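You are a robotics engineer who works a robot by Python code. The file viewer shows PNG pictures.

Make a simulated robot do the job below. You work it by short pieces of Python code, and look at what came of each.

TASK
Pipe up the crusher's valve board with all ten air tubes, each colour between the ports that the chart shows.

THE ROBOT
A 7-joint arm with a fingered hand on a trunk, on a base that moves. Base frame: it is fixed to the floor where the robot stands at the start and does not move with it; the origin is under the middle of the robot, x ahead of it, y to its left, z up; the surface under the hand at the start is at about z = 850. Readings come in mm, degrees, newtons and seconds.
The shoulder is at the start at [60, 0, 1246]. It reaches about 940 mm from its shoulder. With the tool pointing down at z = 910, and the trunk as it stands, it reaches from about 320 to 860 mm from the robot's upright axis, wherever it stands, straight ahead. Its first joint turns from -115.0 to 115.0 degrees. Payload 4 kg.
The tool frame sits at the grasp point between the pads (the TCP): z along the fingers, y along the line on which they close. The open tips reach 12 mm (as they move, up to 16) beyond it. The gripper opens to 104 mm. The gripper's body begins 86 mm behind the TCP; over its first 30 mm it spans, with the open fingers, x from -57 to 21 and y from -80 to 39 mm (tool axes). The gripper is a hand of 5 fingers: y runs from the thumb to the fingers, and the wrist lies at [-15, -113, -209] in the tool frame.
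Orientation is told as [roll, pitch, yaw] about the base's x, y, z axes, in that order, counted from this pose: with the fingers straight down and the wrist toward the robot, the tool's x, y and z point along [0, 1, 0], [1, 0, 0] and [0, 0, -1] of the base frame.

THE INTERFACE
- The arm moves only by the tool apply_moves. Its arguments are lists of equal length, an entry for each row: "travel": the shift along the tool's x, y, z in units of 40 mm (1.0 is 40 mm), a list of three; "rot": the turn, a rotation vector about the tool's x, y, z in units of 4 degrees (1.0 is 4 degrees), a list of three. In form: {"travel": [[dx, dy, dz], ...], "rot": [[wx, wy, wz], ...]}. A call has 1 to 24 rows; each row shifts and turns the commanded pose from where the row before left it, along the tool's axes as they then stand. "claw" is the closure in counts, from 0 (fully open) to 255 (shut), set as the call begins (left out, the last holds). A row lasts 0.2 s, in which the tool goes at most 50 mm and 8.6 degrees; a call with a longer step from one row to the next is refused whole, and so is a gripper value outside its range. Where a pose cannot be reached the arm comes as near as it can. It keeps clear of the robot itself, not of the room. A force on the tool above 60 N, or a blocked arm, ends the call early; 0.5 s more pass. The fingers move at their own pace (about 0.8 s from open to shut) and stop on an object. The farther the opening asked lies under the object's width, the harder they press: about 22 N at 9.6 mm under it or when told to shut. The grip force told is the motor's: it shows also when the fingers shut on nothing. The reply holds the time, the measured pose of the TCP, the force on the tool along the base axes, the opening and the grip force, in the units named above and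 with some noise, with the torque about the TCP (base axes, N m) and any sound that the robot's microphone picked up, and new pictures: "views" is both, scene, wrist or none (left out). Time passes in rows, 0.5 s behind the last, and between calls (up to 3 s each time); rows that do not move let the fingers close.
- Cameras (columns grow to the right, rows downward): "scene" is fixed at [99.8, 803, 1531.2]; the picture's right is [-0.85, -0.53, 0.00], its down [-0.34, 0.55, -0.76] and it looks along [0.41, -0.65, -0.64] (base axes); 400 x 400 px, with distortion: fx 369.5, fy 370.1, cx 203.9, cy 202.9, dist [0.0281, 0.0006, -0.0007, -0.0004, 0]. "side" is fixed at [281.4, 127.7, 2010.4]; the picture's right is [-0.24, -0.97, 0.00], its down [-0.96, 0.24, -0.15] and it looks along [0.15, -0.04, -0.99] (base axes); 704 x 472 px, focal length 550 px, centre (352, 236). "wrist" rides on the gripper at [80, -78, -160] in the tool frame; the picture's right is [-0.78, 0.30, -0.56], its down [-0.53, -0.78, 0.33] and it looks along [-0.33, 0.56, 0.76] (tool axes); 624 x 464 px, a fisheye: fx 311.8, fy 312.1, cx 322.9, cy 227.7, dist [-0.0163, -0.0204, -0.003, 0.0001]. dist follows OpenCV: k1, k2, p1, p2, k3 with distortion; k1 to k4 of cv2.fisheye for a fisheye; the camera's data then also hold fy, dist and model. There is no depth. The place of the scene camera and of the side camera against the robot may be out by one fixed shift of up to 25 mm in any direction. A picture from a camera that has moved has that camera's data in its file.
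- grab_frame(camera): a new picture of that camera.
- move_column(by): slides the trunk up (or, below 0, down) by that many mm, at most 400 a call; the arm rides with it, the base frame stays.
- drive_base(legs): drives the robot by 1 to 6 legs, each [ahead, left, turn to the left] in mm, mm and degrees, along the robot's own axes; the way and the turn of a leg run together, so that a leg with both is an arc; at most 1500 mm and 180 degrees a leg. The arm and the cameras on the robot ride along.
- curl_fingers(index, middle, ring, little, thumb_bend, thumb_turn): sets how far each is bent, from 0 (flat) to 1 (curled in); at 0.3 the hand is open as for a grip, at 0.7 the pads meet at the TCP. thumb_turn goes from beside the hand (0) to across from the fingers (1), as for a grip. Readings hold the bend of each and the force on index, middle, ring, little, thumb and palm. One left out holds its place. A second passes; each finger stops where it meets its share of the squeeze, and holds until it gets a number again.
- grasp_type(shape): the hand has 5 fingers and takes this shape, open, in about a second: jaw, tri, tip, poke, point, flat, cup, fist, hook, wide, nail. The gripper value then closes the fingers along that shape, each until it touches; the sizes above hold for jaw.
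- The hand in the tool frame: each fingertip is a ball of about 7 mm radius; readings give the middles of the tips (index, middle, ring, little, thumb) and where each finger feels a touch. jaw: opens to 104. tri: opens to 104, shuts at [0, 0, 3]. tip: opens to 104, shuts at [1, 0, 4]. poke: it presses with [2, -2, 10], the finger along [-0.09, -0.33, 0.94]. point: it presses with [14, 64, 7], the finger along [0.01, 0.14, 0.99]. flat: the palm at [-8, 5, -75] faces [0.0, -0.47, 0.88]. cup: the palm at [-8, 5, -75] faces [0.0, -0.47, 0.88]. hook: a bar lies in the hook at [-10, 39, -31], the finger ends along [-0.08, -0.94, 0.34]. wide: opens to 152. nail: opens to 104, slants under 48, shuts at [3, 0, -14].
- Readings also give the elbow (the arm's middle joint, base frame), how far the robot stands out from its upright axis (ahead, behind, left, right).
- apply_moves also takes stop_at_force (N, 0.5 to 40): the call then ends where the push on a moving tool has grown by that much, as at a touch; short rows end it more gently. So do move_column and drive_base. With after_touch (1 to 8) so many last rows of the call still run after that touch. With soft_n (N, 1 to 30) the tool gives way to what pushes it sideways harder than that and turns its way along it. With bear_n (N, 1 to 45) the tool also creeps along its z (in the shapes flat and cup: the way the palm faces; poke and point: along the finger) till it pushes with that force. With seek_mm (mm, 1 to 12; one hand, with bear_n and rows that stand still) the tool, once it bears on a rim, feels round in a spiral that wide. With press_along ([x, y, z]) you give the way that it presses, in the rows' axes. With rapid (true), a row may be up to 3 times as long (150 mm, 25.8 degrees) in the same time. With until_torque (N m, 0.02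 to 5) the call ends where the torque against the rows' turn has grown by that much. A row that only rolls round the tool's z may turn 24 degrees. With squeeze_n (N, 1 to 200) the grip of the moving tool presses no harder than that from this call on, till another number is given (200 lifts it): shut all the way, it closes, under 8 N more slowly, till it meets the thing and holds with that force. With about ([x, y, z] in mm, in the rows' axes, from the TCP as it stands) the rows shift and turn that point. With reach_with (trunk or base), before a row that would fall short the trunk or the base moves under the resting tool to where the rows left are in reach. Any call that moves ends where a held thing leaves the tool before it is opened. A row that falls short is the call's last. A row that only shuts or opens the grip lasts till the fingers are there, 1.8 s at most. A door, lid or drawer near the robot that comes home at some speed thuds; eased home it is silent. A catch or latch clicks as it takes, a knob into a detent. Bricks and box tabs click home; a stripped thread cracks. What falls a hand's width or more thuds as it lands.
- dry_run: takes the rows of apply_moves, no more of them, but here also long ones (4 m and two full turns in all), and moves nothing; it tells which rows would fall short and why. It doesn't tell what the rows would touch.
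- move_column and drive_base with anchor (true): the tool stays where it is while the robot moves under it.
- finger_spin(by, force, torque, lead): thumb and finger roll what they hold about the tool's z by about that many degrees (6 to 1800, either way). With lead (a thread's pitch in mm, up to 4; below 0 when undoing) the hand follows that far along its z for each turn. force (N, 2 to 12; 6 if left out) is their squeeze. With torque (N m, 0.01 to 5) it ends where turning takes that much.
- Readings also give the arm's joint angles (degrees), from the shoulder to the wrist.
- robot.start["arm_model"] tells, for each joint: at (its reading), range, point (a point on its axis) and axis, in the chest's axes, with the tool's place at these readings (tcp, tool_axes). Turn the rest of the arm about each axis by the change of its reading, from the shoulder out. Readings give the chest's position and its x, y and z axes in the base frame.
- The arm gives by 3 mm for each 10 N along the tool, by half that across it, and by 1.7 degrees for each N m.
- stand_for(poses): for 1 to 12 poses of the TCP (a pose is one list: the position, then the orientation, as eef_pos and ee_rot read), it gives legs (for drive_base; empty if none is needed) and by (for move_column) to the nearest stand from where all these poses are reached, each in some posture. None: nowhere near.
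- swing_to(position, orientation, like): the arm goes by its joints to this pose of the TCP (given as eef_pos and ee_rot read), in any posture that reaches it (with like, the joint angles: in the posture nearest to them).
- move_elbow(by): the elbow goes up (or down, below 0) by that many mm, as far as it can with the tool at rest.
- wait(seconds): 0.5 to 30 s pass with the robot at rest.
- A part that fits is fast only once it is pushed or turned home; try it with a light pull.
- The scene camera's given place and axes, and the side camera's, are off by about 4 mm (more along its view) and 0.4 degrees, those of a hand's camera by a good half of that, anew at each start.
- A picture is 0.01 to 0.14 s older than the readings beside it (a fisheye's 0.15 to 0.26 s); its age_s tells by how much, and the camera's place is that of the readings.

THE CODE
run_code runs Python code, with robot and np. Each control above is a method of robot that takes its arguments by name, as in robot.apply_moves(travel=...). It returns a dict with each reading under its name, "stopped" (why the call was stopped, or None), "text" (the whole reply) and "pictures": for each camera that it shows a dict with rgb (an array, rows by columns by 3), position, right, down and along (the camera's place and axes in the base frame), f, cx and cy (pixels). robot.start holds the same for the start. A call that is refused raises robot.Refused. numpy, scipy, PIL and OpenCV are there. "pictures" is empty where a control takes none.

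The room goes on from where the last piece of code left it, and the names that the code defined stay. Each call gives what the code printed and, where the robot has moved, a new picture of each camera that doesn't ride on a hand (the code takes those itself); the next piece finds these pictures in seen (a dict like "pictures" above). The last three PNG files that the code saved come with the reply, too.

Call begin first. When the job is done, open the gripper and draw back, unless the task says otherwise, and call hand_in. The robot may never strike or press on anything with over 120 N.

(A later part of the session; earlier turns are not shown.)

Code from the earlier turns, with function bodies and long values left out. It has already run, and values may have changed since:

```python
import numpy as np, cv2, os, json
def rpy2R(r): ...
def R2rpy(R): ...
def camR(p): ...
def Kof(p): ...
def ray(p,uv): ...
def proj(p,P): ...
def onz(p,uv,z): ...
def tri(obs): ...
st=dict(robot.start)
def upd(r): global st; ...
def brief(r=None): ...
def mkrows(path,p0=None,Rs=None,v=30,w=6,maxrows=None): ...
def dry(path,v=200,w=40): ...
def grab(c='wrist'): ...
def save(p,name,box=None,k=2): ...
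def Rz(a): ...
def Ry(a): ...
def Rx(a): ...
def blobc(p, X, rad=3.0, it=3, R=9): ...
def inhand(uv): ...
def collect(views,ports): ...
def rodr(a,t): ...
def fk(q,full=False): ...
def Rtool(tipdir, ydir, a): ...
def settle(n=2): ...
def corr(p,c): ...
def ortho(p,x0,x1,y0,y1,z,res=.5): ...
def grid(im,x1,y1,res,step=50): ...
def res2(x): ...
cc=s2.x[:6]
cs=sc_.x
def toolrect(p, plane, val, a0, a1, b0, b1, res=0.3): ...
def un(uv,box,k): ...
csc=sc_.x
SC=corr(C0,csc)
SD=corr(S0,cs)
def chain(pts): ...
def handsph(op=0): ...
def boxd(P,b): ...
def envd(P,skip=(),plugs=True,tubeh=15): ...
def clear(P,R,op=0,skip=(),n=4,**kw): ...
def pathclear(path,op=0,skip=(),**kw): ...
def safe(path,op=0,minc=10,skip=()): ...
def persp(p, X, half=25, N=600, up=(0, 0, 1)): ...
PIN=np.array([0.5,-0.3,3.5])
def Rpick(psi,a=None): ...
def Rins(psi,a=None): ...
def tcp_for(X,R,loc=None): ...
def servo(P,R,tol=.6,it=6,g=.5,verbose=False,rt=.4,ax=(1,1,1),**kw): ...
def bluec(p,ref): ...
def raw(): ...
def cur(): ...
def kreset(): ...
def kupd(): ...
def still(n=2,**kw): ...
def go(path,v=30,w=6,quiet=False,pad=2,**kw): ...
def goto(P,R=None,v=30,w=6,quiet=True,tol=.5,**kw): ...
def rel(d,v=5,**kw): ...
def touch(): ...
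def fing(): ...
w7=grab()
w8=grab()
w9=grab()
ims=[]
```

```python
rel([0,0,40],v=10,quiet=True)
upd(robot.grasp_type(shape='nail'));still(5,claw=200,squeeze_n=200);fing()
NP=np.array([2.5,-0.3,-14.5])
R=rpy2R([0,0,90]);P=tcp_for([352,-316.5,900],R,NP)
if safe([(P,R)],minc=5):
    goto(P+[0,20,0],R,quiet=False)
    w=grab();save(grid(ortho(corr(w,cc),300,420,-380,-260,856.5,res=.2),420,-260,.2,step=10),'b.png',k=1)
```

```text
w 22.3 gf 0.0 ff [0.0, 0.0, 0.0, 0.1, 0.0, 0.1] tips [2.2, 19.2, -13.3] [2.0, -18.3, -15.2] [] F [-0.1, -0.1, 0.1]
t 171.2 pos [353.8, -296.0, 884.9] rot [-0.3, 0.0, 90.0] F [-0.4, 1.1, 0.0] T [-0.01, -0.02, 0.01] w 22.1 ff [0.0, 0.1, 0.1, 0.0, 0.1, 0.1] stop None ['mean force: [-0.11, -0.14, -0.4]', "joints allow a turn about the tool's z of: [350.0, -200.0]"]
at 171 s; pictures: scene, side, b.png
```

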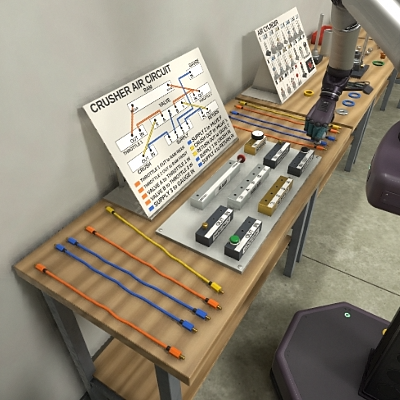

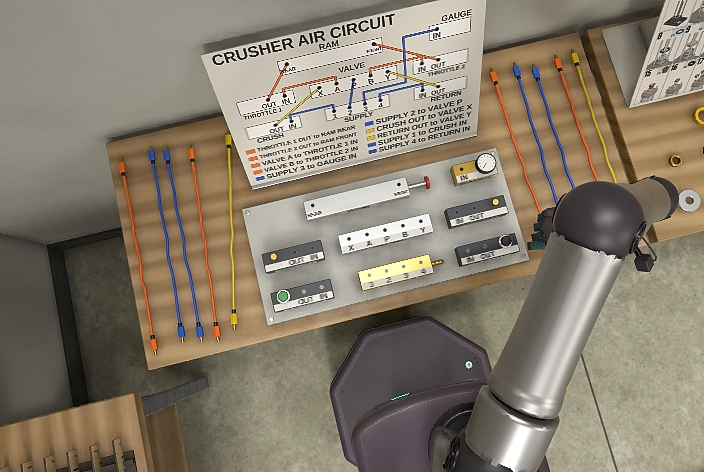

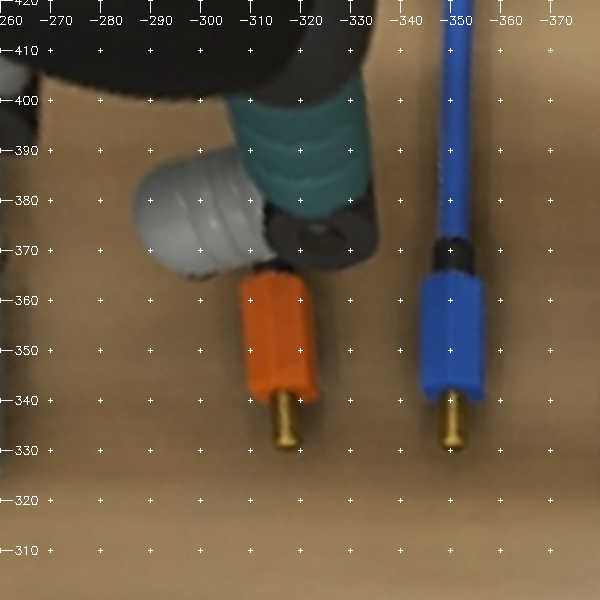

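```python
rel([0,0,25],v=10,quiet=True)
upd(robot.grasp_type(shape='tip'));still(5,claw=205)
R=Rpick(90)
goto(tcp_for([352,-316.3,885],R),R)
goto(tcp_for([352,-316.3,864],R),R,v=5)
r=rel([0,0,-8],v=1,stop_at_force=2.5,pad=0);still(2);fing()
still(8,claw=255,squeeze_n=3);fing()
ims=[grab()['rgb'][230:350,270:370]]
p_,_=cur();print(p_+R@PIN)
rel([-30,0,0.5],v=4);fing();ims.append(grab()['rgb'][230:350,270:370])
rel([-28,0,0],v=4);fing();ims.append(grab()['rgb'][230:350,270:370])
save(np.hstack(ims),'a.png',k=5)
```

```text
t 181.8 pos [355.4, -316.2, 863.1] rot [41.9, 0.2, 90.0] F [0.0, -0.1, -0.5] T [-0.02, 0.0, 0.0] w 19.2 ff [0.0, 0.1, 0.1, 0.0, 0.1, 0.0] stop stopped in row 8: the force on the tool changed by as much as was asked; the commanded pose now lies on the row's line, as far along as the tool got ["joints allow a turn about the tool's z of: [150.0, -10.0]", "stopped in row 8: the force on the tool changed by as much as was asked; the commanded pose now lies on the row's line, as far along as the tool got"]
w 19.2 gf 0.0 ff [0.1, 0.0, 0.0, 0.1, 0.1, 0.0] tips [0.1, 17.0, 3.8] [0.8, -18.3, 2.7] [] F [0.6, 1.1, -0.4]
w 8.9 gf 3.4 ff [2.7, 0.1, 0.0, 0.0, 2.5, 0.1] tips [1.6, 10.0, 3.9] [-0.2, -12.9, 3.3] ['touch: [[-0.3, 5.4, 5.9], -, -, -, [-0.5, -7.4, 5.0]]'] F [-0.7, 0.3, 1.5]
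[ 352.9 -316.4  859.7]
t 186.7 pos [326.0, -317.0, 861.1] rot [41.9, 0.2, 90.0] F [1.0, -0.7, 2.2] T [0.0, 0.02, -0.01] w 8.9 ff [3.1, 0.0, 0.0, 0.0, 2.9, 0.0] stop None ['mean force: [0.61, -0.18, 2.23]', 'touch: [[-1.6, 5.4, 5.2], -, -, -, [-1.3, -7.3, 4.8]]', "joints allow a turn about the tool's z of: [160.0, -30.0]"]
w 8.9 gf 2.9 ff [3.1, 0.0, 0.0, 0.0, 2.9, 0.0] tips [1.4, 8.8, 3.7] [-0.2, -12.9, 3.3] ['touch: [[-1.6, 5.4, 5.2], -, -, -, [-1.3, -7.3, 4.8]]'] F [1.0, -0.7, 2.2]
t 188.6 pos [298.0, -317.0, 863.7] rot [41.9, 0.2, 90.0] F [0.4, 0.2, 1.4] T [0.0, -0.02, 0.0] w 8.9 ff [2.5, 0.0, 0.0, 0.0, 2.3, 0.0] stop None ['mean force: [0.37, -0.23, 0.98]', 'touch: [[-0.7, 5.5, 5.0], -, -, -, [-1.9, -7.5, 4.8]]', "joints allow a turn about the tool's z of: [160.0, -210.0]"]
w 8.9 gf 3.0 ff [2.5, 0.0, 0.0, 0.0, 2.3, 0.0] tips [1.4, 8.8, 3.7] [-0.2, -12.9, 3.3] ['touch: [[-0.7, 5.5, 5.0], -, -, -, [-1.9, -7.5, 4.8]]'] F [0.4, 0.2, 1.4]
at 189 s; pictures: scene, side, a.png
```

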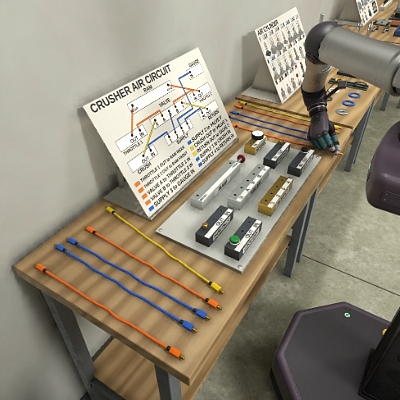

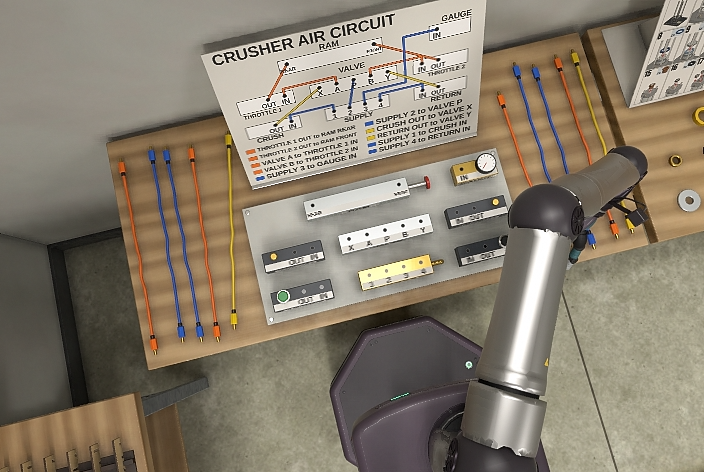

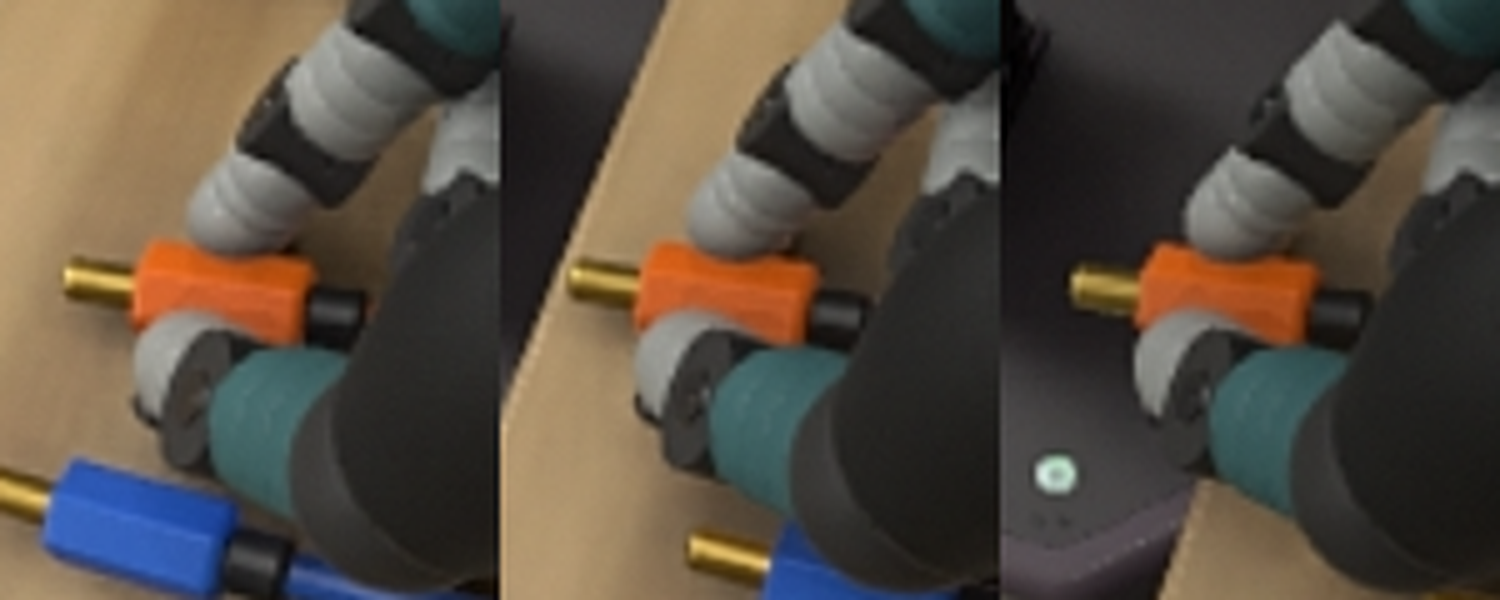

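```python
rel([-2,0,0],v=2,quiet=True)
still(4,claw=208);ims=[grab()['rgb'][230:350,270:370]]
rel([0,0,-4.5],v=1);fing();print(cur()[0]+R@PIN);ims.append(grab()['rgb'][230:350,270:370])
still(8,claw=255,squeeze_n=3);fing();ims.append(grab()['rgb'][230:350,270:370])
save(np.hstack(ims),'a.png',k=5)
```

```text
t 192.6 pos [296.4, -316.4, 859.1] rot [41.9, 0.2, 90.0] F [0.7, 0.4, 0.6] T [0.01, -0.02, 0.03] w 19.8 ff [0.0, 0.1, 0.0, 0.0, 0.1, 0.0] stop None ['mean force: [-0.28, 0.25, -0.09]', "joints allow a turn about the tool's z of: [160.0, -210.0]"]
w 19.8 gf 0.0 ff [0.0, 0.1, 0.0, 0.0, 0.1, 0.0] tips [0.7, 17.2, 3.9] [-0.8, -16.4, 2.5] [] F [0.7, 0.4, 0.6]
[ 293.  -317.   856.3]
w 5.7 gf 3.1 ff [3.1, 0.0, 0.0, 0.1, 3.5, 0.0] tips [1.1, 9.8, 3.4] [0.1, -14.3, 3.8] ['touch: [[1.0, 4.8, 4.3], -, -, -, [-0.7, -8.0, 4.1]]'] F [-0.1, -1.3, 0.0]
at 195 s; pictures: scene, side, a.png
```

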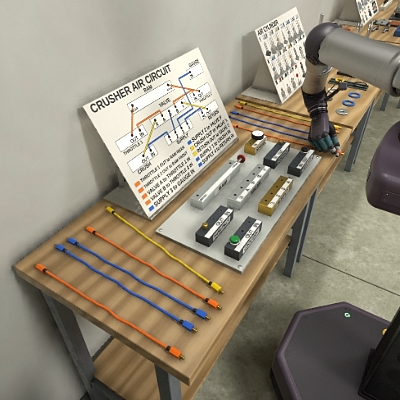

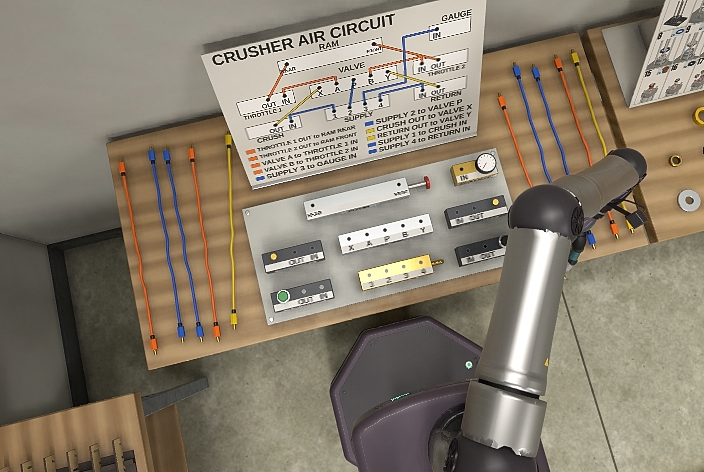

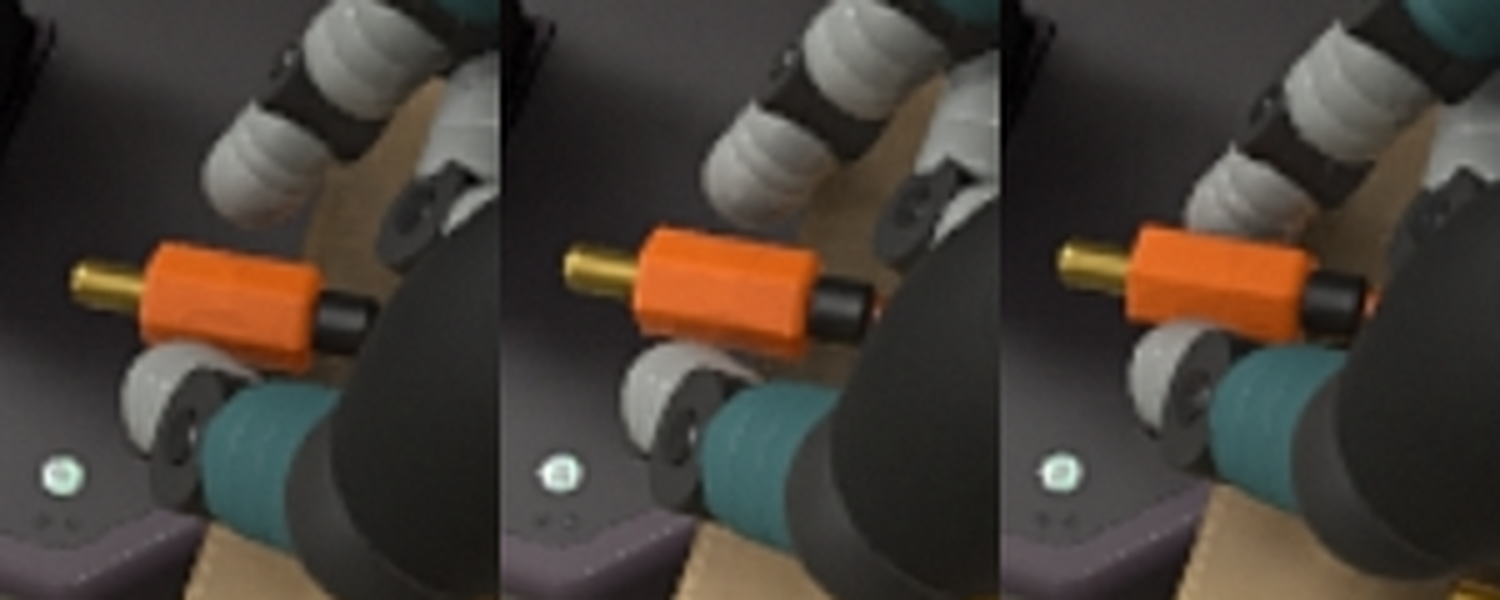

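```python
def wc(): return grab()['rgb'][240:330,270:360]
ims=[]
go([(cur()[0]+[0,0,8],R),(cur()[0]+[15,0,12],R)],v=4,quiet=True);fing();ims.append(wc())
upd(robot.wait(seconds=6));fing();ims.append(wc())
for s_n in (8,14,22):
    still(10,claw=255,squeeze_n=s_n);print(s_n,end=' ');fing();ims.append(wc())
upd(robot.wait(seconds=6));fing();ims.append(wc())
save(np.vstack([np.hstack(ims[:3]),np.hstack(ims[3:])]),'a.png',k=5)
```

```text
w 5.7 gf 2.9 ff [3.2, 0.0, 0.0, 0.0, 3.2, 0.0] tips [1.1, 9.8, 3.4] [-1.3, -13.8, 3.5] ['touch: [[1.3, 5.3, 4.5], -, -, -, [-1.1, -8.4, 3.8]]'] F [-0.1, -0.3, -0.2]
w 5.7 gf 3.1 ff [3.5, 0.1, 0.0, 0.1, 3.5, 0.1] tips [1.1, 9.8, 3.4] [-0.2, -14.3, 4.1] ['touch: [[0.3, 5.4, 4.2], -, -, -, [-0.5, -7.8, 4.4]]'] F [-0.3, 0.3, 0.8]
8 w 4.2 gf 8.1 ff [9.0, 0.0, 0.1, 0.0, 8.9, 0.0] tips [1.0, 8.2, 3.7] [-0.9, -13.7, 2.8] ['touch: [[1.2, 3.9, 4.0], -, -, -, [-1.0, -8.6, 3.9]]'] F [0.2, 0.2, 0.1]
14 w 4.8 gf 13.6 ff [14.8, 0.1, 0.0, 0.0, 14.6, 0.0] tips [3.7, 8.7, 3.8] [1.3, -12.8, 3.0] ['touch: [[4.1, 3.9, 3.8], -, -, -, [1.8, -7.8, 4.0]]'] F [-0.5, -0.3, -1.2]
22 w 3.3 gf 21.8 ff [22.3, 0.0, 0.0, 0.0, 22.3, 0.0] tips [2.4, 9.4, 3.8] [0.8, -12.5, 2.6] ['touch: [[2.1, 5.3, 3.6], -, -, -, [0.9, -7.1, 3.6]]'] F [0.7, -0.9, -0.2]
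w 3.2 gf 22.2 ff [22.3, 0.1, 0.0, 0.1, 22.3, 0.0] tips [0.5, 7.6, 4.3] [-2.1, -12.5, 3.3] ['touch: [[1.0, 3.9, 3.4], -, -, -, [-1.3, -8.1, 2.6]]'] F [0.4, 0.1, -0.2]
at 215 s; pictures: scene, side, a.png
```

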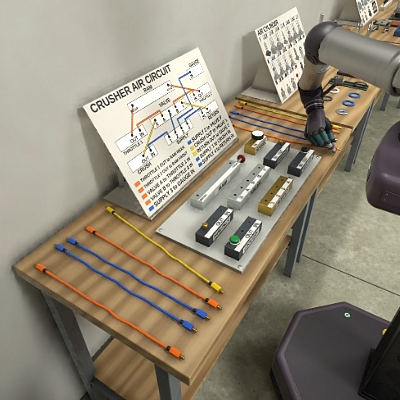

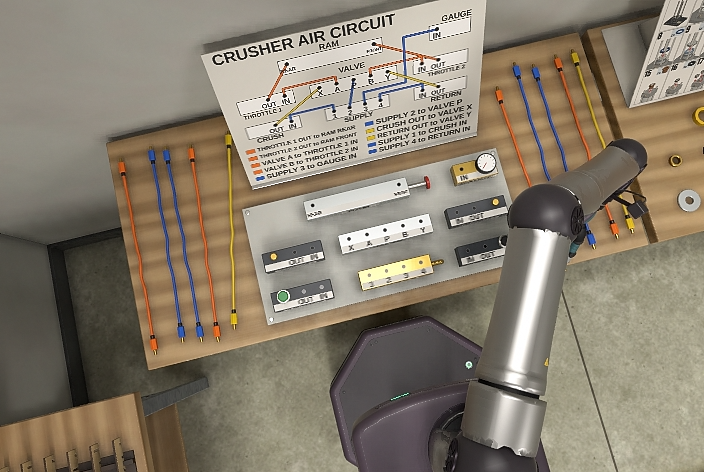

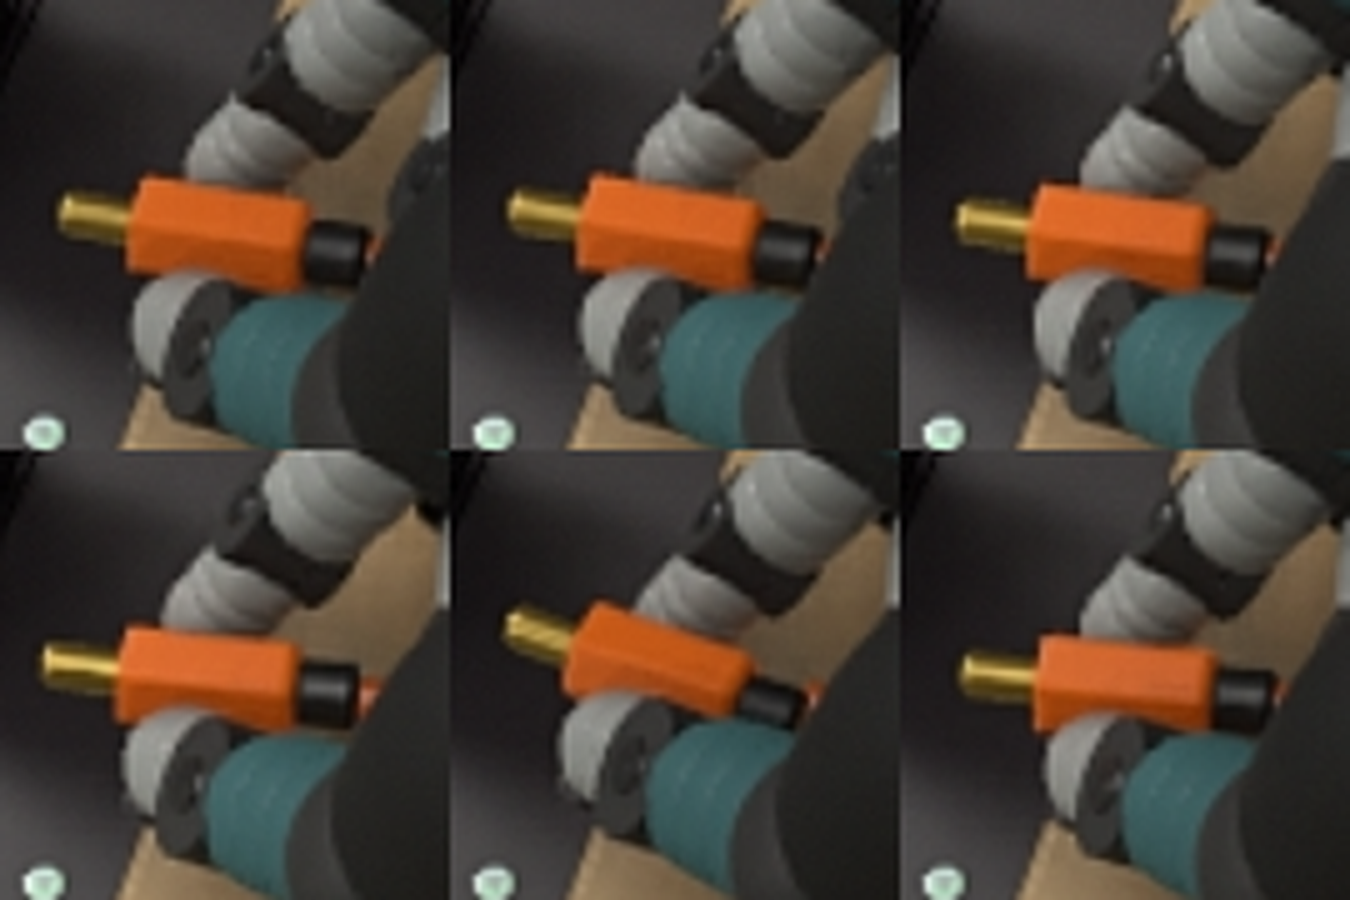

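```python
still(6,claw=255,squeeze_n=9);fing();ims=[wc()]
path=[([330,-305,920],R),([380,-270,970],rpy2R([0,0,90])),([440,-220,980],Rins(90))]
if safe(path,minc=5):
    go(path,v=15,w=4);fing();ims.append(wc());print(st['joint angles'],st['elbow'])
save(np.hstack(ims),'a.png',k=5)
save(grab('scene'),'b.png',box=(200,50,380,200),k=6)
```

```text
w 3.5 gf 8.8 ff [10.2, 0.0, 0.0, 0.1, 10.2, 0.1] tips [2.2, 7.4, 3.9] [-2.4, -13.4, 3.1] ['touch: [[1.3, 4.6, 4.1], -, -, -, [-0.6, -7.9, 4.5]]'] F [-0.2, -0.1, -0.3]
t 223.7 pos [441.1, -218.0, 979.6] rot [-48.3, -0.2, 90.0] F [0.4, 0.0, 0.9] T [-0.05, 0.0, -0.03] w 2.7 ff [9.8, 0.0, 0.0, 0.1, 9.7, 0.0] stop None ['mean force: [0.01, -0.19, -0.19]', 'touch: [[2.2, 4.0, 4.2], -, -, -, [-1.1, -8.1, 4.0]]', "joints allow a turn about the tool's z of: [360.0, -180.0]"]
w 2.7 gf 8.8 ff [9.8, 0.0, 0.0, 0.1, 9.7, 0.0] tips [2.7, 8.0, 5.1] [-2.8, -12.9, 3.4] ['touch: [[2.2, 4.0, 4.2], -, -, -, [-1.1, -8.1, 4.0]]'] F [0.4, 0.0, 0.9]
[39.4, 54.2, -18.8, 106.2, -101.2, -76.1, -41.6] [281.1, -176.8, 1441.3]
at 224 s; pictures: scene, side, a.png, b.png
```

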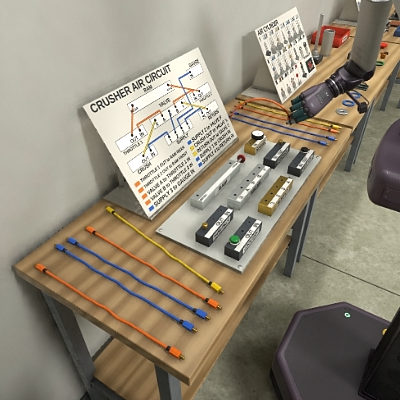

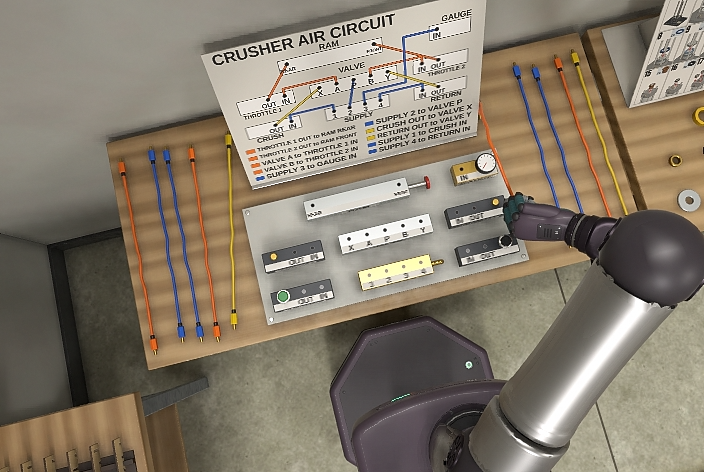

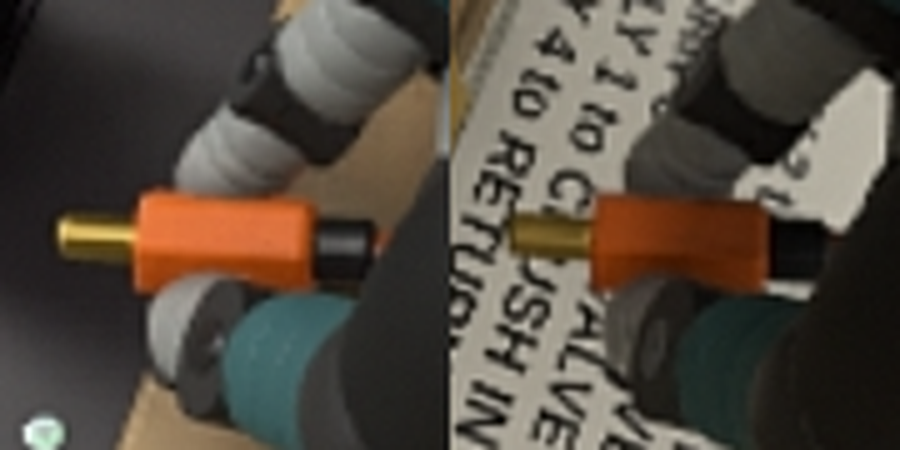

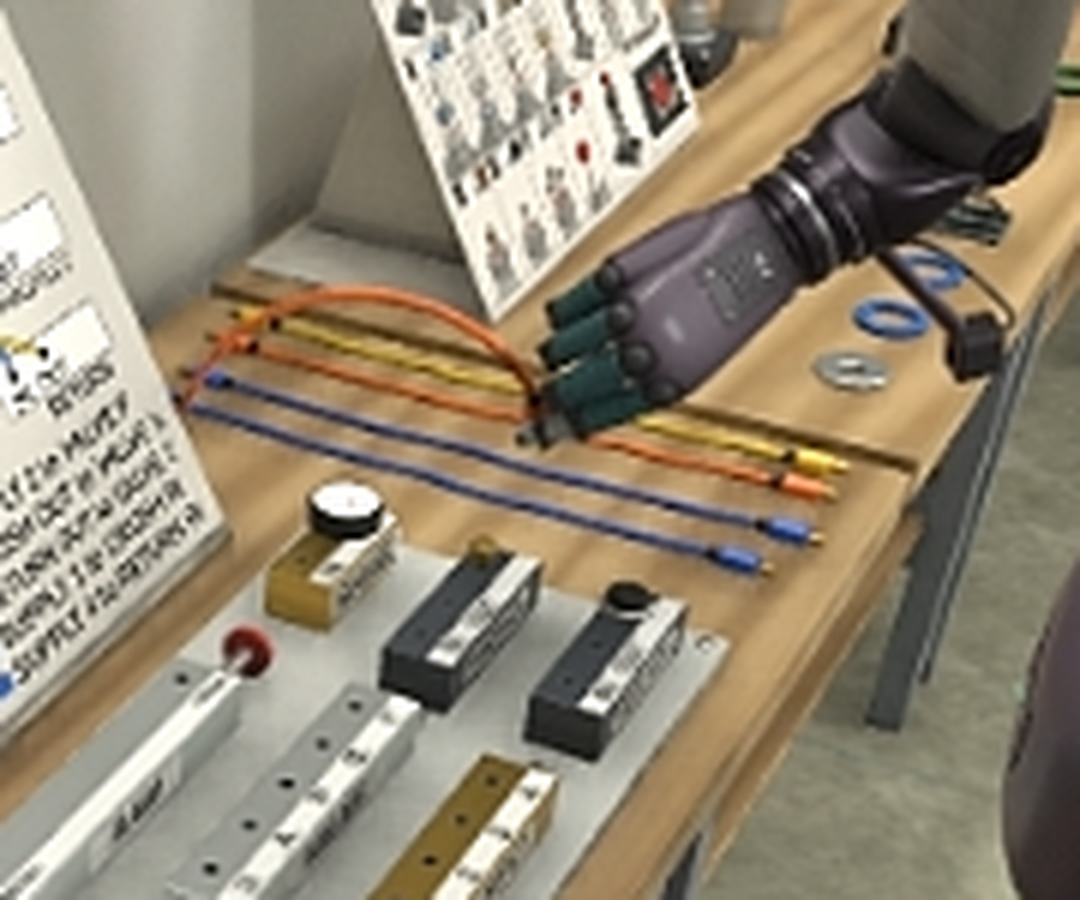

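```python
still(5,claw=255,squeeze_n=5);fing();ims=[wc()]
path=[([400,-300,970],Rins(90)),([300,-320,960],Rins(90))]
print(dry(path))
if safe(path,minc=5):
    go(path,v=12,w=4);fing();ims.append(wc());print(st['joint angles'],st['elbow'])
save(np.hstack(ims),'a.png',k=5)
save(grab('scene'),'b.png',box=(200,50,400,200),k=6)
```

```text
w 3.3 gf 5.3 ff [6.2, 0.1, 0.0, 0.0, 6.1, 0.1] tips [1.0, 7.8, 3.4] [-1.3, -13.8, 4.1] ['touch: [[0.5, 4.1, 4.8], -, -, -, [-1.5, -8.1, 4.1]]'] F [-0.4, 0.4, 0.0]
every row is in reach
fingertips at the last pose, as now bent (base frame): [[302.0, -313.0, 957.0], [262.0, -323.0, 1005.0], [268.0, -325.0, 1023.0], [272.0, -327.0, 1035.0], [303.0, -335.0, 959.0]]
t 232.7 pos [300.0, -322.6, 961.9] rot [-48.1, -0.1, 89.9] F [0.2, 0.5, 0.0] T [-0.02, 0.03, 0.02] w 3.5 ff [6.5, 0.0, 0.0, 0.0, 6.5, 0.0] stop None ['mean force: [-0.57, -0.08, 0.23]', 'touch: [[0.0, 3.8, 3.6], -, -, -, [-2.6, -8.7, 3.8]]', "joints allow a turn about the tool's z of: [360.0, -100.0]"]
w 3.5 gf 4.9 ff [6.5, 0.0, 0.0, 0.0, 6.5, 0.0] tips [1.0, 7.8, 3.4] [-2.7, -13.5, 2.7] ['touch: [[0.0, 3.8, 3.6], -, -, -, [-2.6, -8.7, 3.8]]'] F [0.2, 0.5, 0.0]
[56.7, 62.1, -27.6, 97.3, -114.1, -89.4, -50.3] [230.2, -256.8, 1407.2]
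at 233 s; pictures: scene, side, a.png, b.png
```

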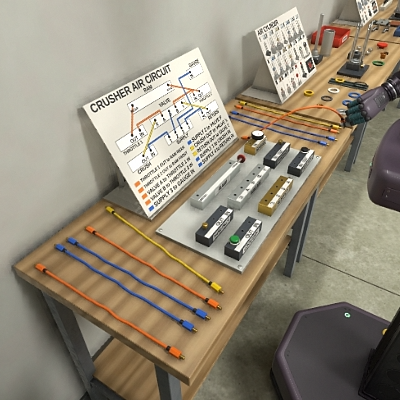

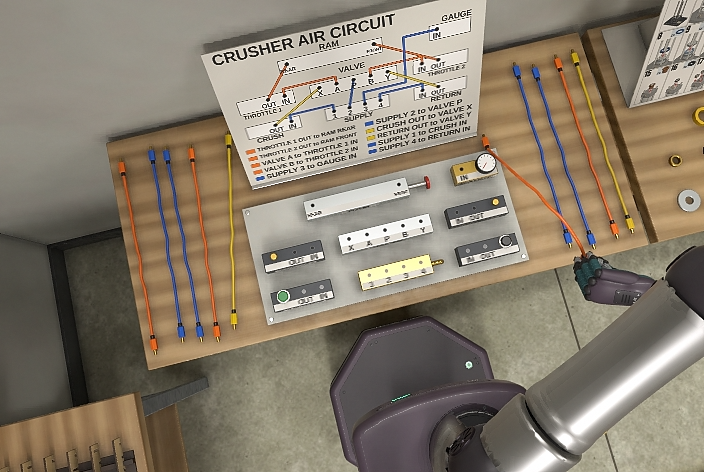

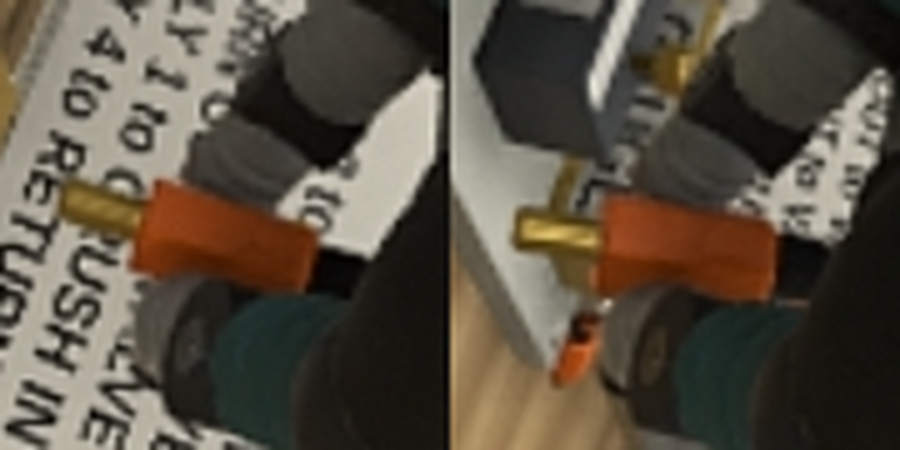

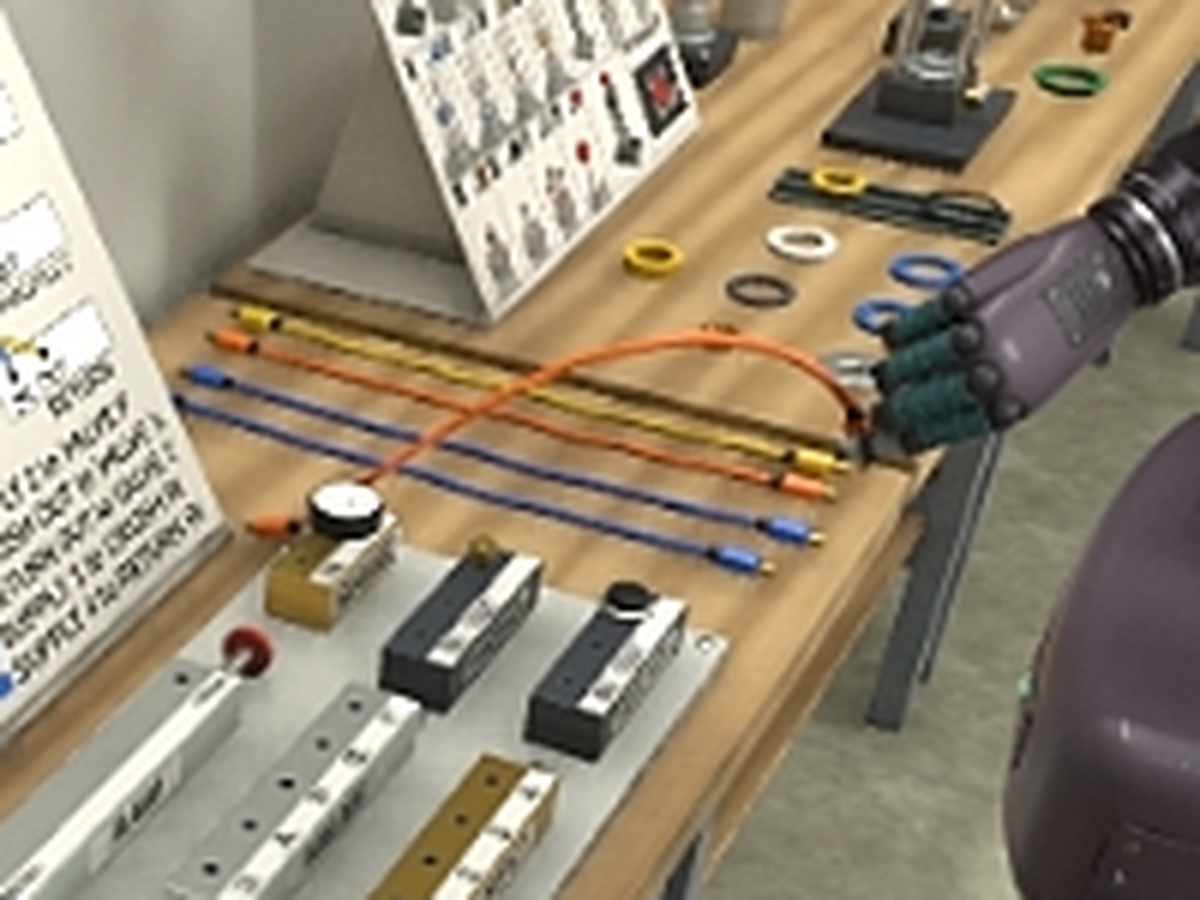

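```python
still(5,claw=255,squeeze_n=9)
path=[([320,-360,1020],Rins(90)),([380,-340,1130],Rins(90)),([400,-300,1180],Rins(90))]
ims=[]
if safe(path,minc=5):
    go(path,v=12,w=4);upd(robot.wait(seconds=2));fing();ims.append(wc());print(st['joint angles'],st['elbow'])
save(grab(),'a.png',k=1.5)
save(grab('scene'),'b.png',box=(200,0,400,200),k=5)
```

```text
t 241.0 pos [400.6, -298.0, 1179.8] rot [-48.0, 0.0, 90.0] F [-0.2, 0.1, 0.4] T [0.0, 0.04, 0.02] w 3.7 ff [10.1, 0.0, 0.1, 0.0, 10.0, 0.1] stop None ['mean force: [-0.32, -0.22, -0.18]', 'touch: [[1.7, 2.7, 4.1], -, -, -, [-1.1, -9.5, 4.5]]', "joints allow a turn about the tool's z of: [190.0, -160.0]"]
w 2.6 gf 9.3 ff [9.8, 0.1, 0.0, 0.1, 9.7, 0.0] tips [1.4, 8.4, 4.6] [-0.7, -14.4, 3.9] ['touch: [[0.9, 4.0, 3.9], -, -, -, [-0.9, -7.9, 4.3]]'] F [-0.3, -0.5, 0.3]
[41.6, 33.6, -31.0, 97.2, -115.9, -95.7, -19.7] [203.9, -128.2, 1532.7]
at 244 s; pictures: scene, side, a.png, b.png
```

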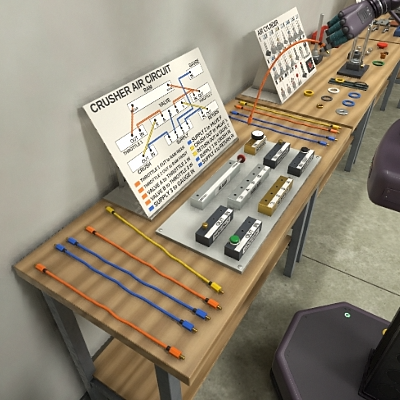

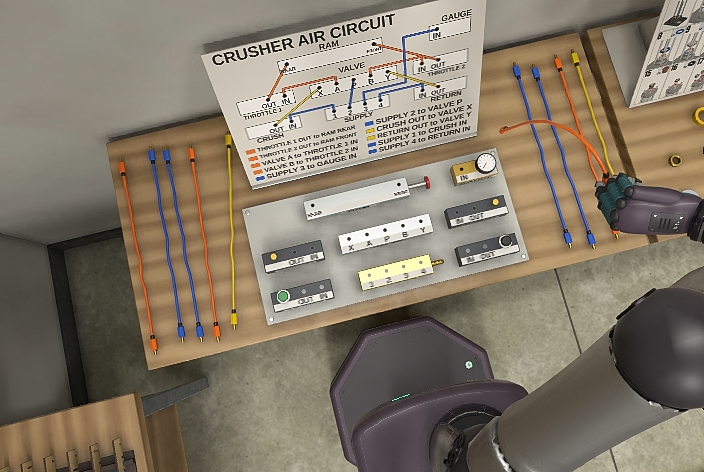

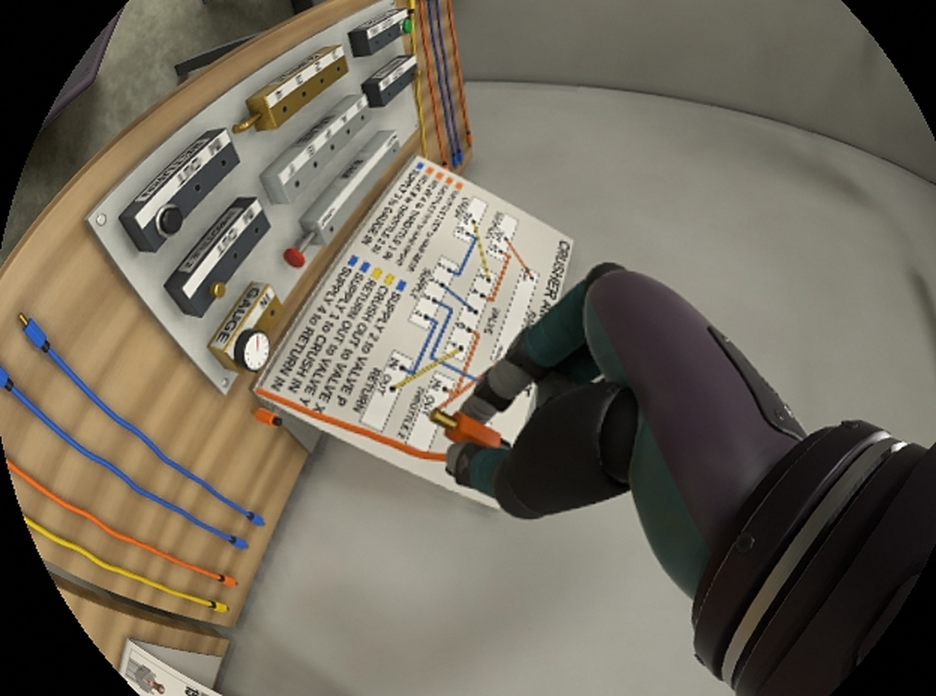

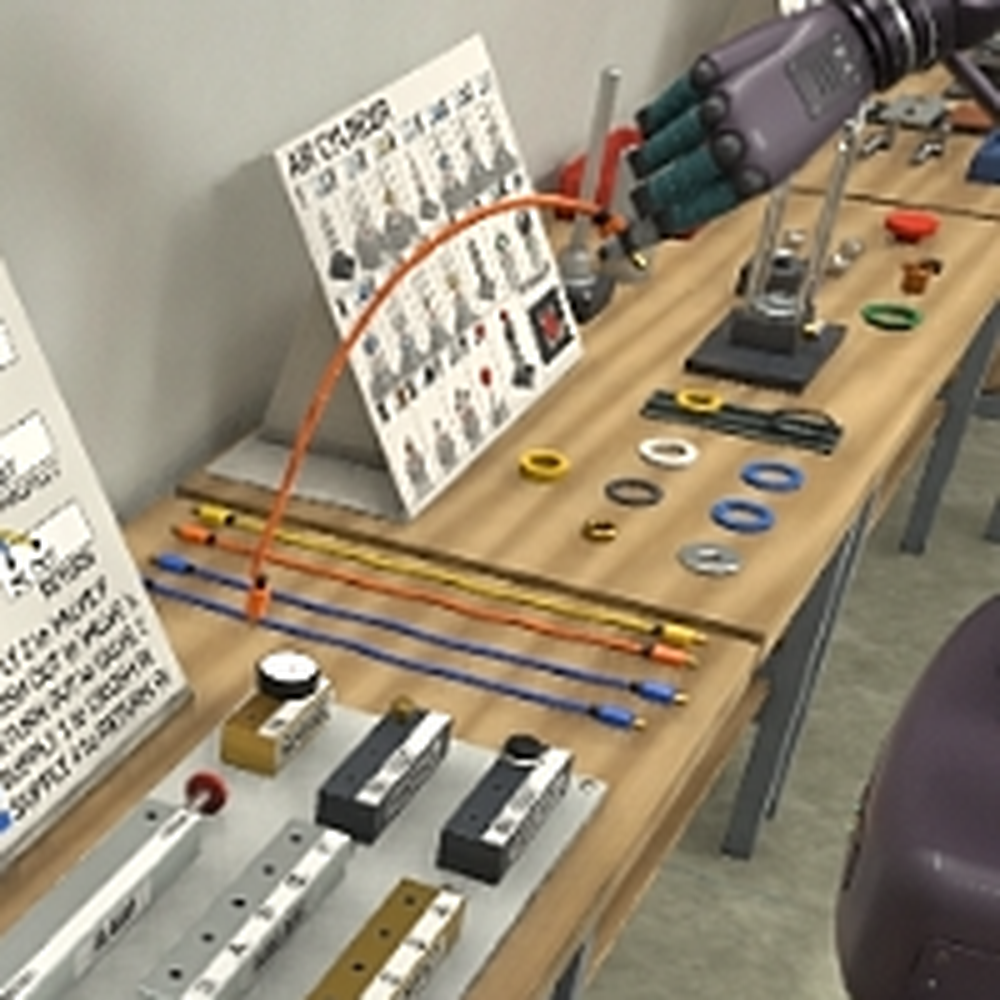

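```python
def scn(): 
    p=corr(grab('scene'),csc);return p
def sid():
    p=corr(grab('side'),cs);return p
def pinch():
    p,R=cur();return p+R@PIN
def handview(half=50,N=450,X=None):
    X=pinch() if X is None else X
    w=corr(grab(),cc);p,R=cur()
    return np.hstack([persp(scn(),X,half,N)['rgb'],persp(sid(),X,half,N,up=(1,0,0))['rgb'],persp(w,X,half*.6,N)['rgb']])
a=handview();upd(robot.wait(seconds=8));fing();b=handview()
save(np.vstack([a,b]),'a.png',k=1)
```

```text
w 3.8 gf 9.4 ff [10.2, 0.0, 0.1, 0.1, 9.9, 0.1] tips [2.7, 7.5, 4.3] [-2.1, -13.7, 3.1] ['touch: [[1.7, 3.2, 3.8], -, -, -, [-1.6, -9.1, 4.4]]'] F [-0.7, 0.2, 0.1]
at 256 s; pictures: scene, side, a.png
```

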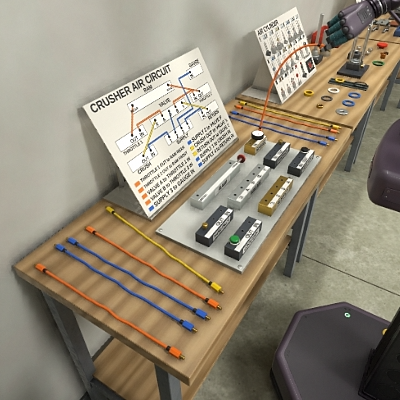

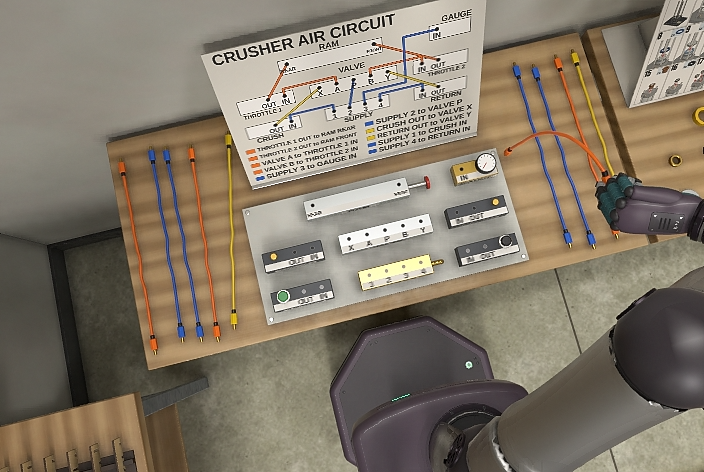

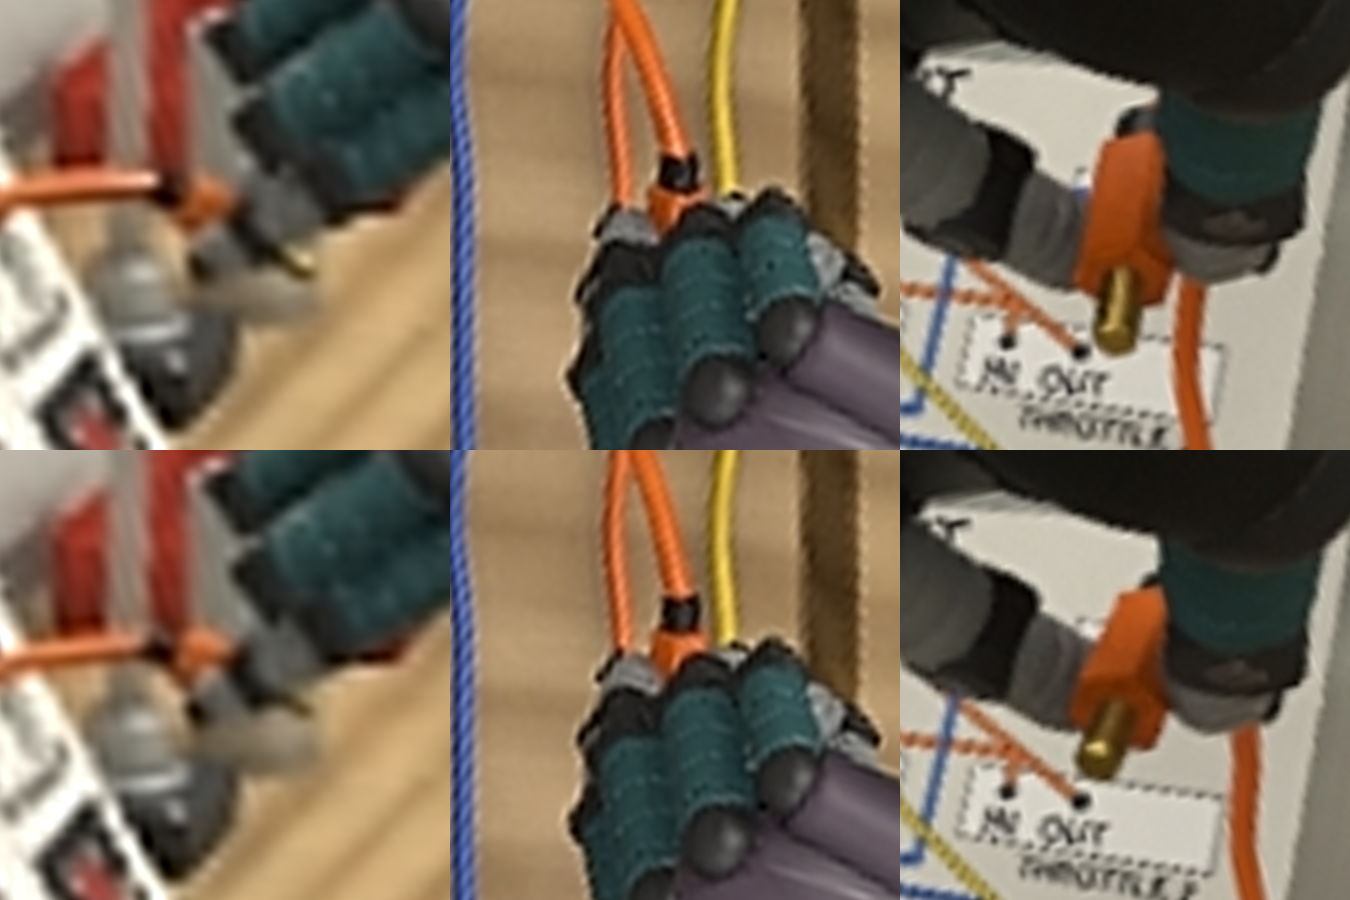

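```python
print(tri([(SC,(257,130)),(SD,(508,151))]))
R=Rpick(90)
path=[([400,-345,1190],Rins(90)),([390,-335,1120],rpy2R([-25,0,90])),([350,-315,1020],rpy2R([0,0,90])),([310,-305,920],rpy2R([30,0,90])),(tcp_for([293,-300,875],R),R)]
if safe(path,minc=5):
    go(path[:3],v=12,w=3);a=grab('scene');fing()
    go(path[3:],v=10,w=3,claw=255,squeeze_n=4);fing();b=grab('scene')
    save(np.hstack([a['rgb'][40:200,200:400],b['rgb'][40:200,200:400]]),'b.png',k=3.5)
    save(handview(),'a.png',k=1)
```

```text
(array([ 562.7, -272.4,  879.6]), [1.3206925934289204, 2.2194120627720415])
t 264.6 pos [349.1, -314.6, 1020.5] rot [-0.2, 0.0, 90.2] F [-0.6, -0.3, -0.7] T [0.02, 0.01, 0.0] w 3.3 ff [10.2, 0.0, 0.0, 0.0, 10.2, 0.0] stop None ['mean force: [-0.23, -0.03, -0.25]', 'touch: [[0.1, 4.2, 4.0], -, -, -, [-1.6, -8.1, 4.1]]', "joints allow a turn about the tool's z of: [350.0, -200.0]"]
w 3.3 gf 9.3 ff [10.2, 0.0, 0.0, 0.0, 10.2, 0.0] tips [1.2, 7.2, 3.6] [-3.2, -13.7, 4.7] ['touch: [[0.1, 4.2, 4.0], -, -, -, [-1.6, -8.1, 4.1]]'] F [-0.6, -0.3, -0.7]
t 268.4 pos [295.1, -300.1, 876.2] rot [41.8, 0.0, 90.0] F [0.6, -0.5, 0.0] T [0.05, 0.0, 0.01] w 3.3 ff [3.0, 0.1, 0.0, 0.0, 3.0, 0.0] stop None ['mean force: [0.54, 0.1, -0.37]', 'touch: [[2.0, 3.3, 3.2], -, -, -, [-1.1, -8.7, 3.2]]', "joints allow a turn about the tool's z of: [160.0, -210.0]"]
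w 3.3 gf 3.3 ff [3.0, 0.1, 0.0, 0.0, 3.0, 0.0] tips [2.3, 4.9, 3.5] [-1.0, -11.5, 2.3] ['touch: [[2.0, 3.3, 3.2], -, -, -, [-1.1, -8.7, 3.2]]'] F [0.6, -0.5, 0.0]
at 269 s; pictures: scene, side, b.png, a.png
```

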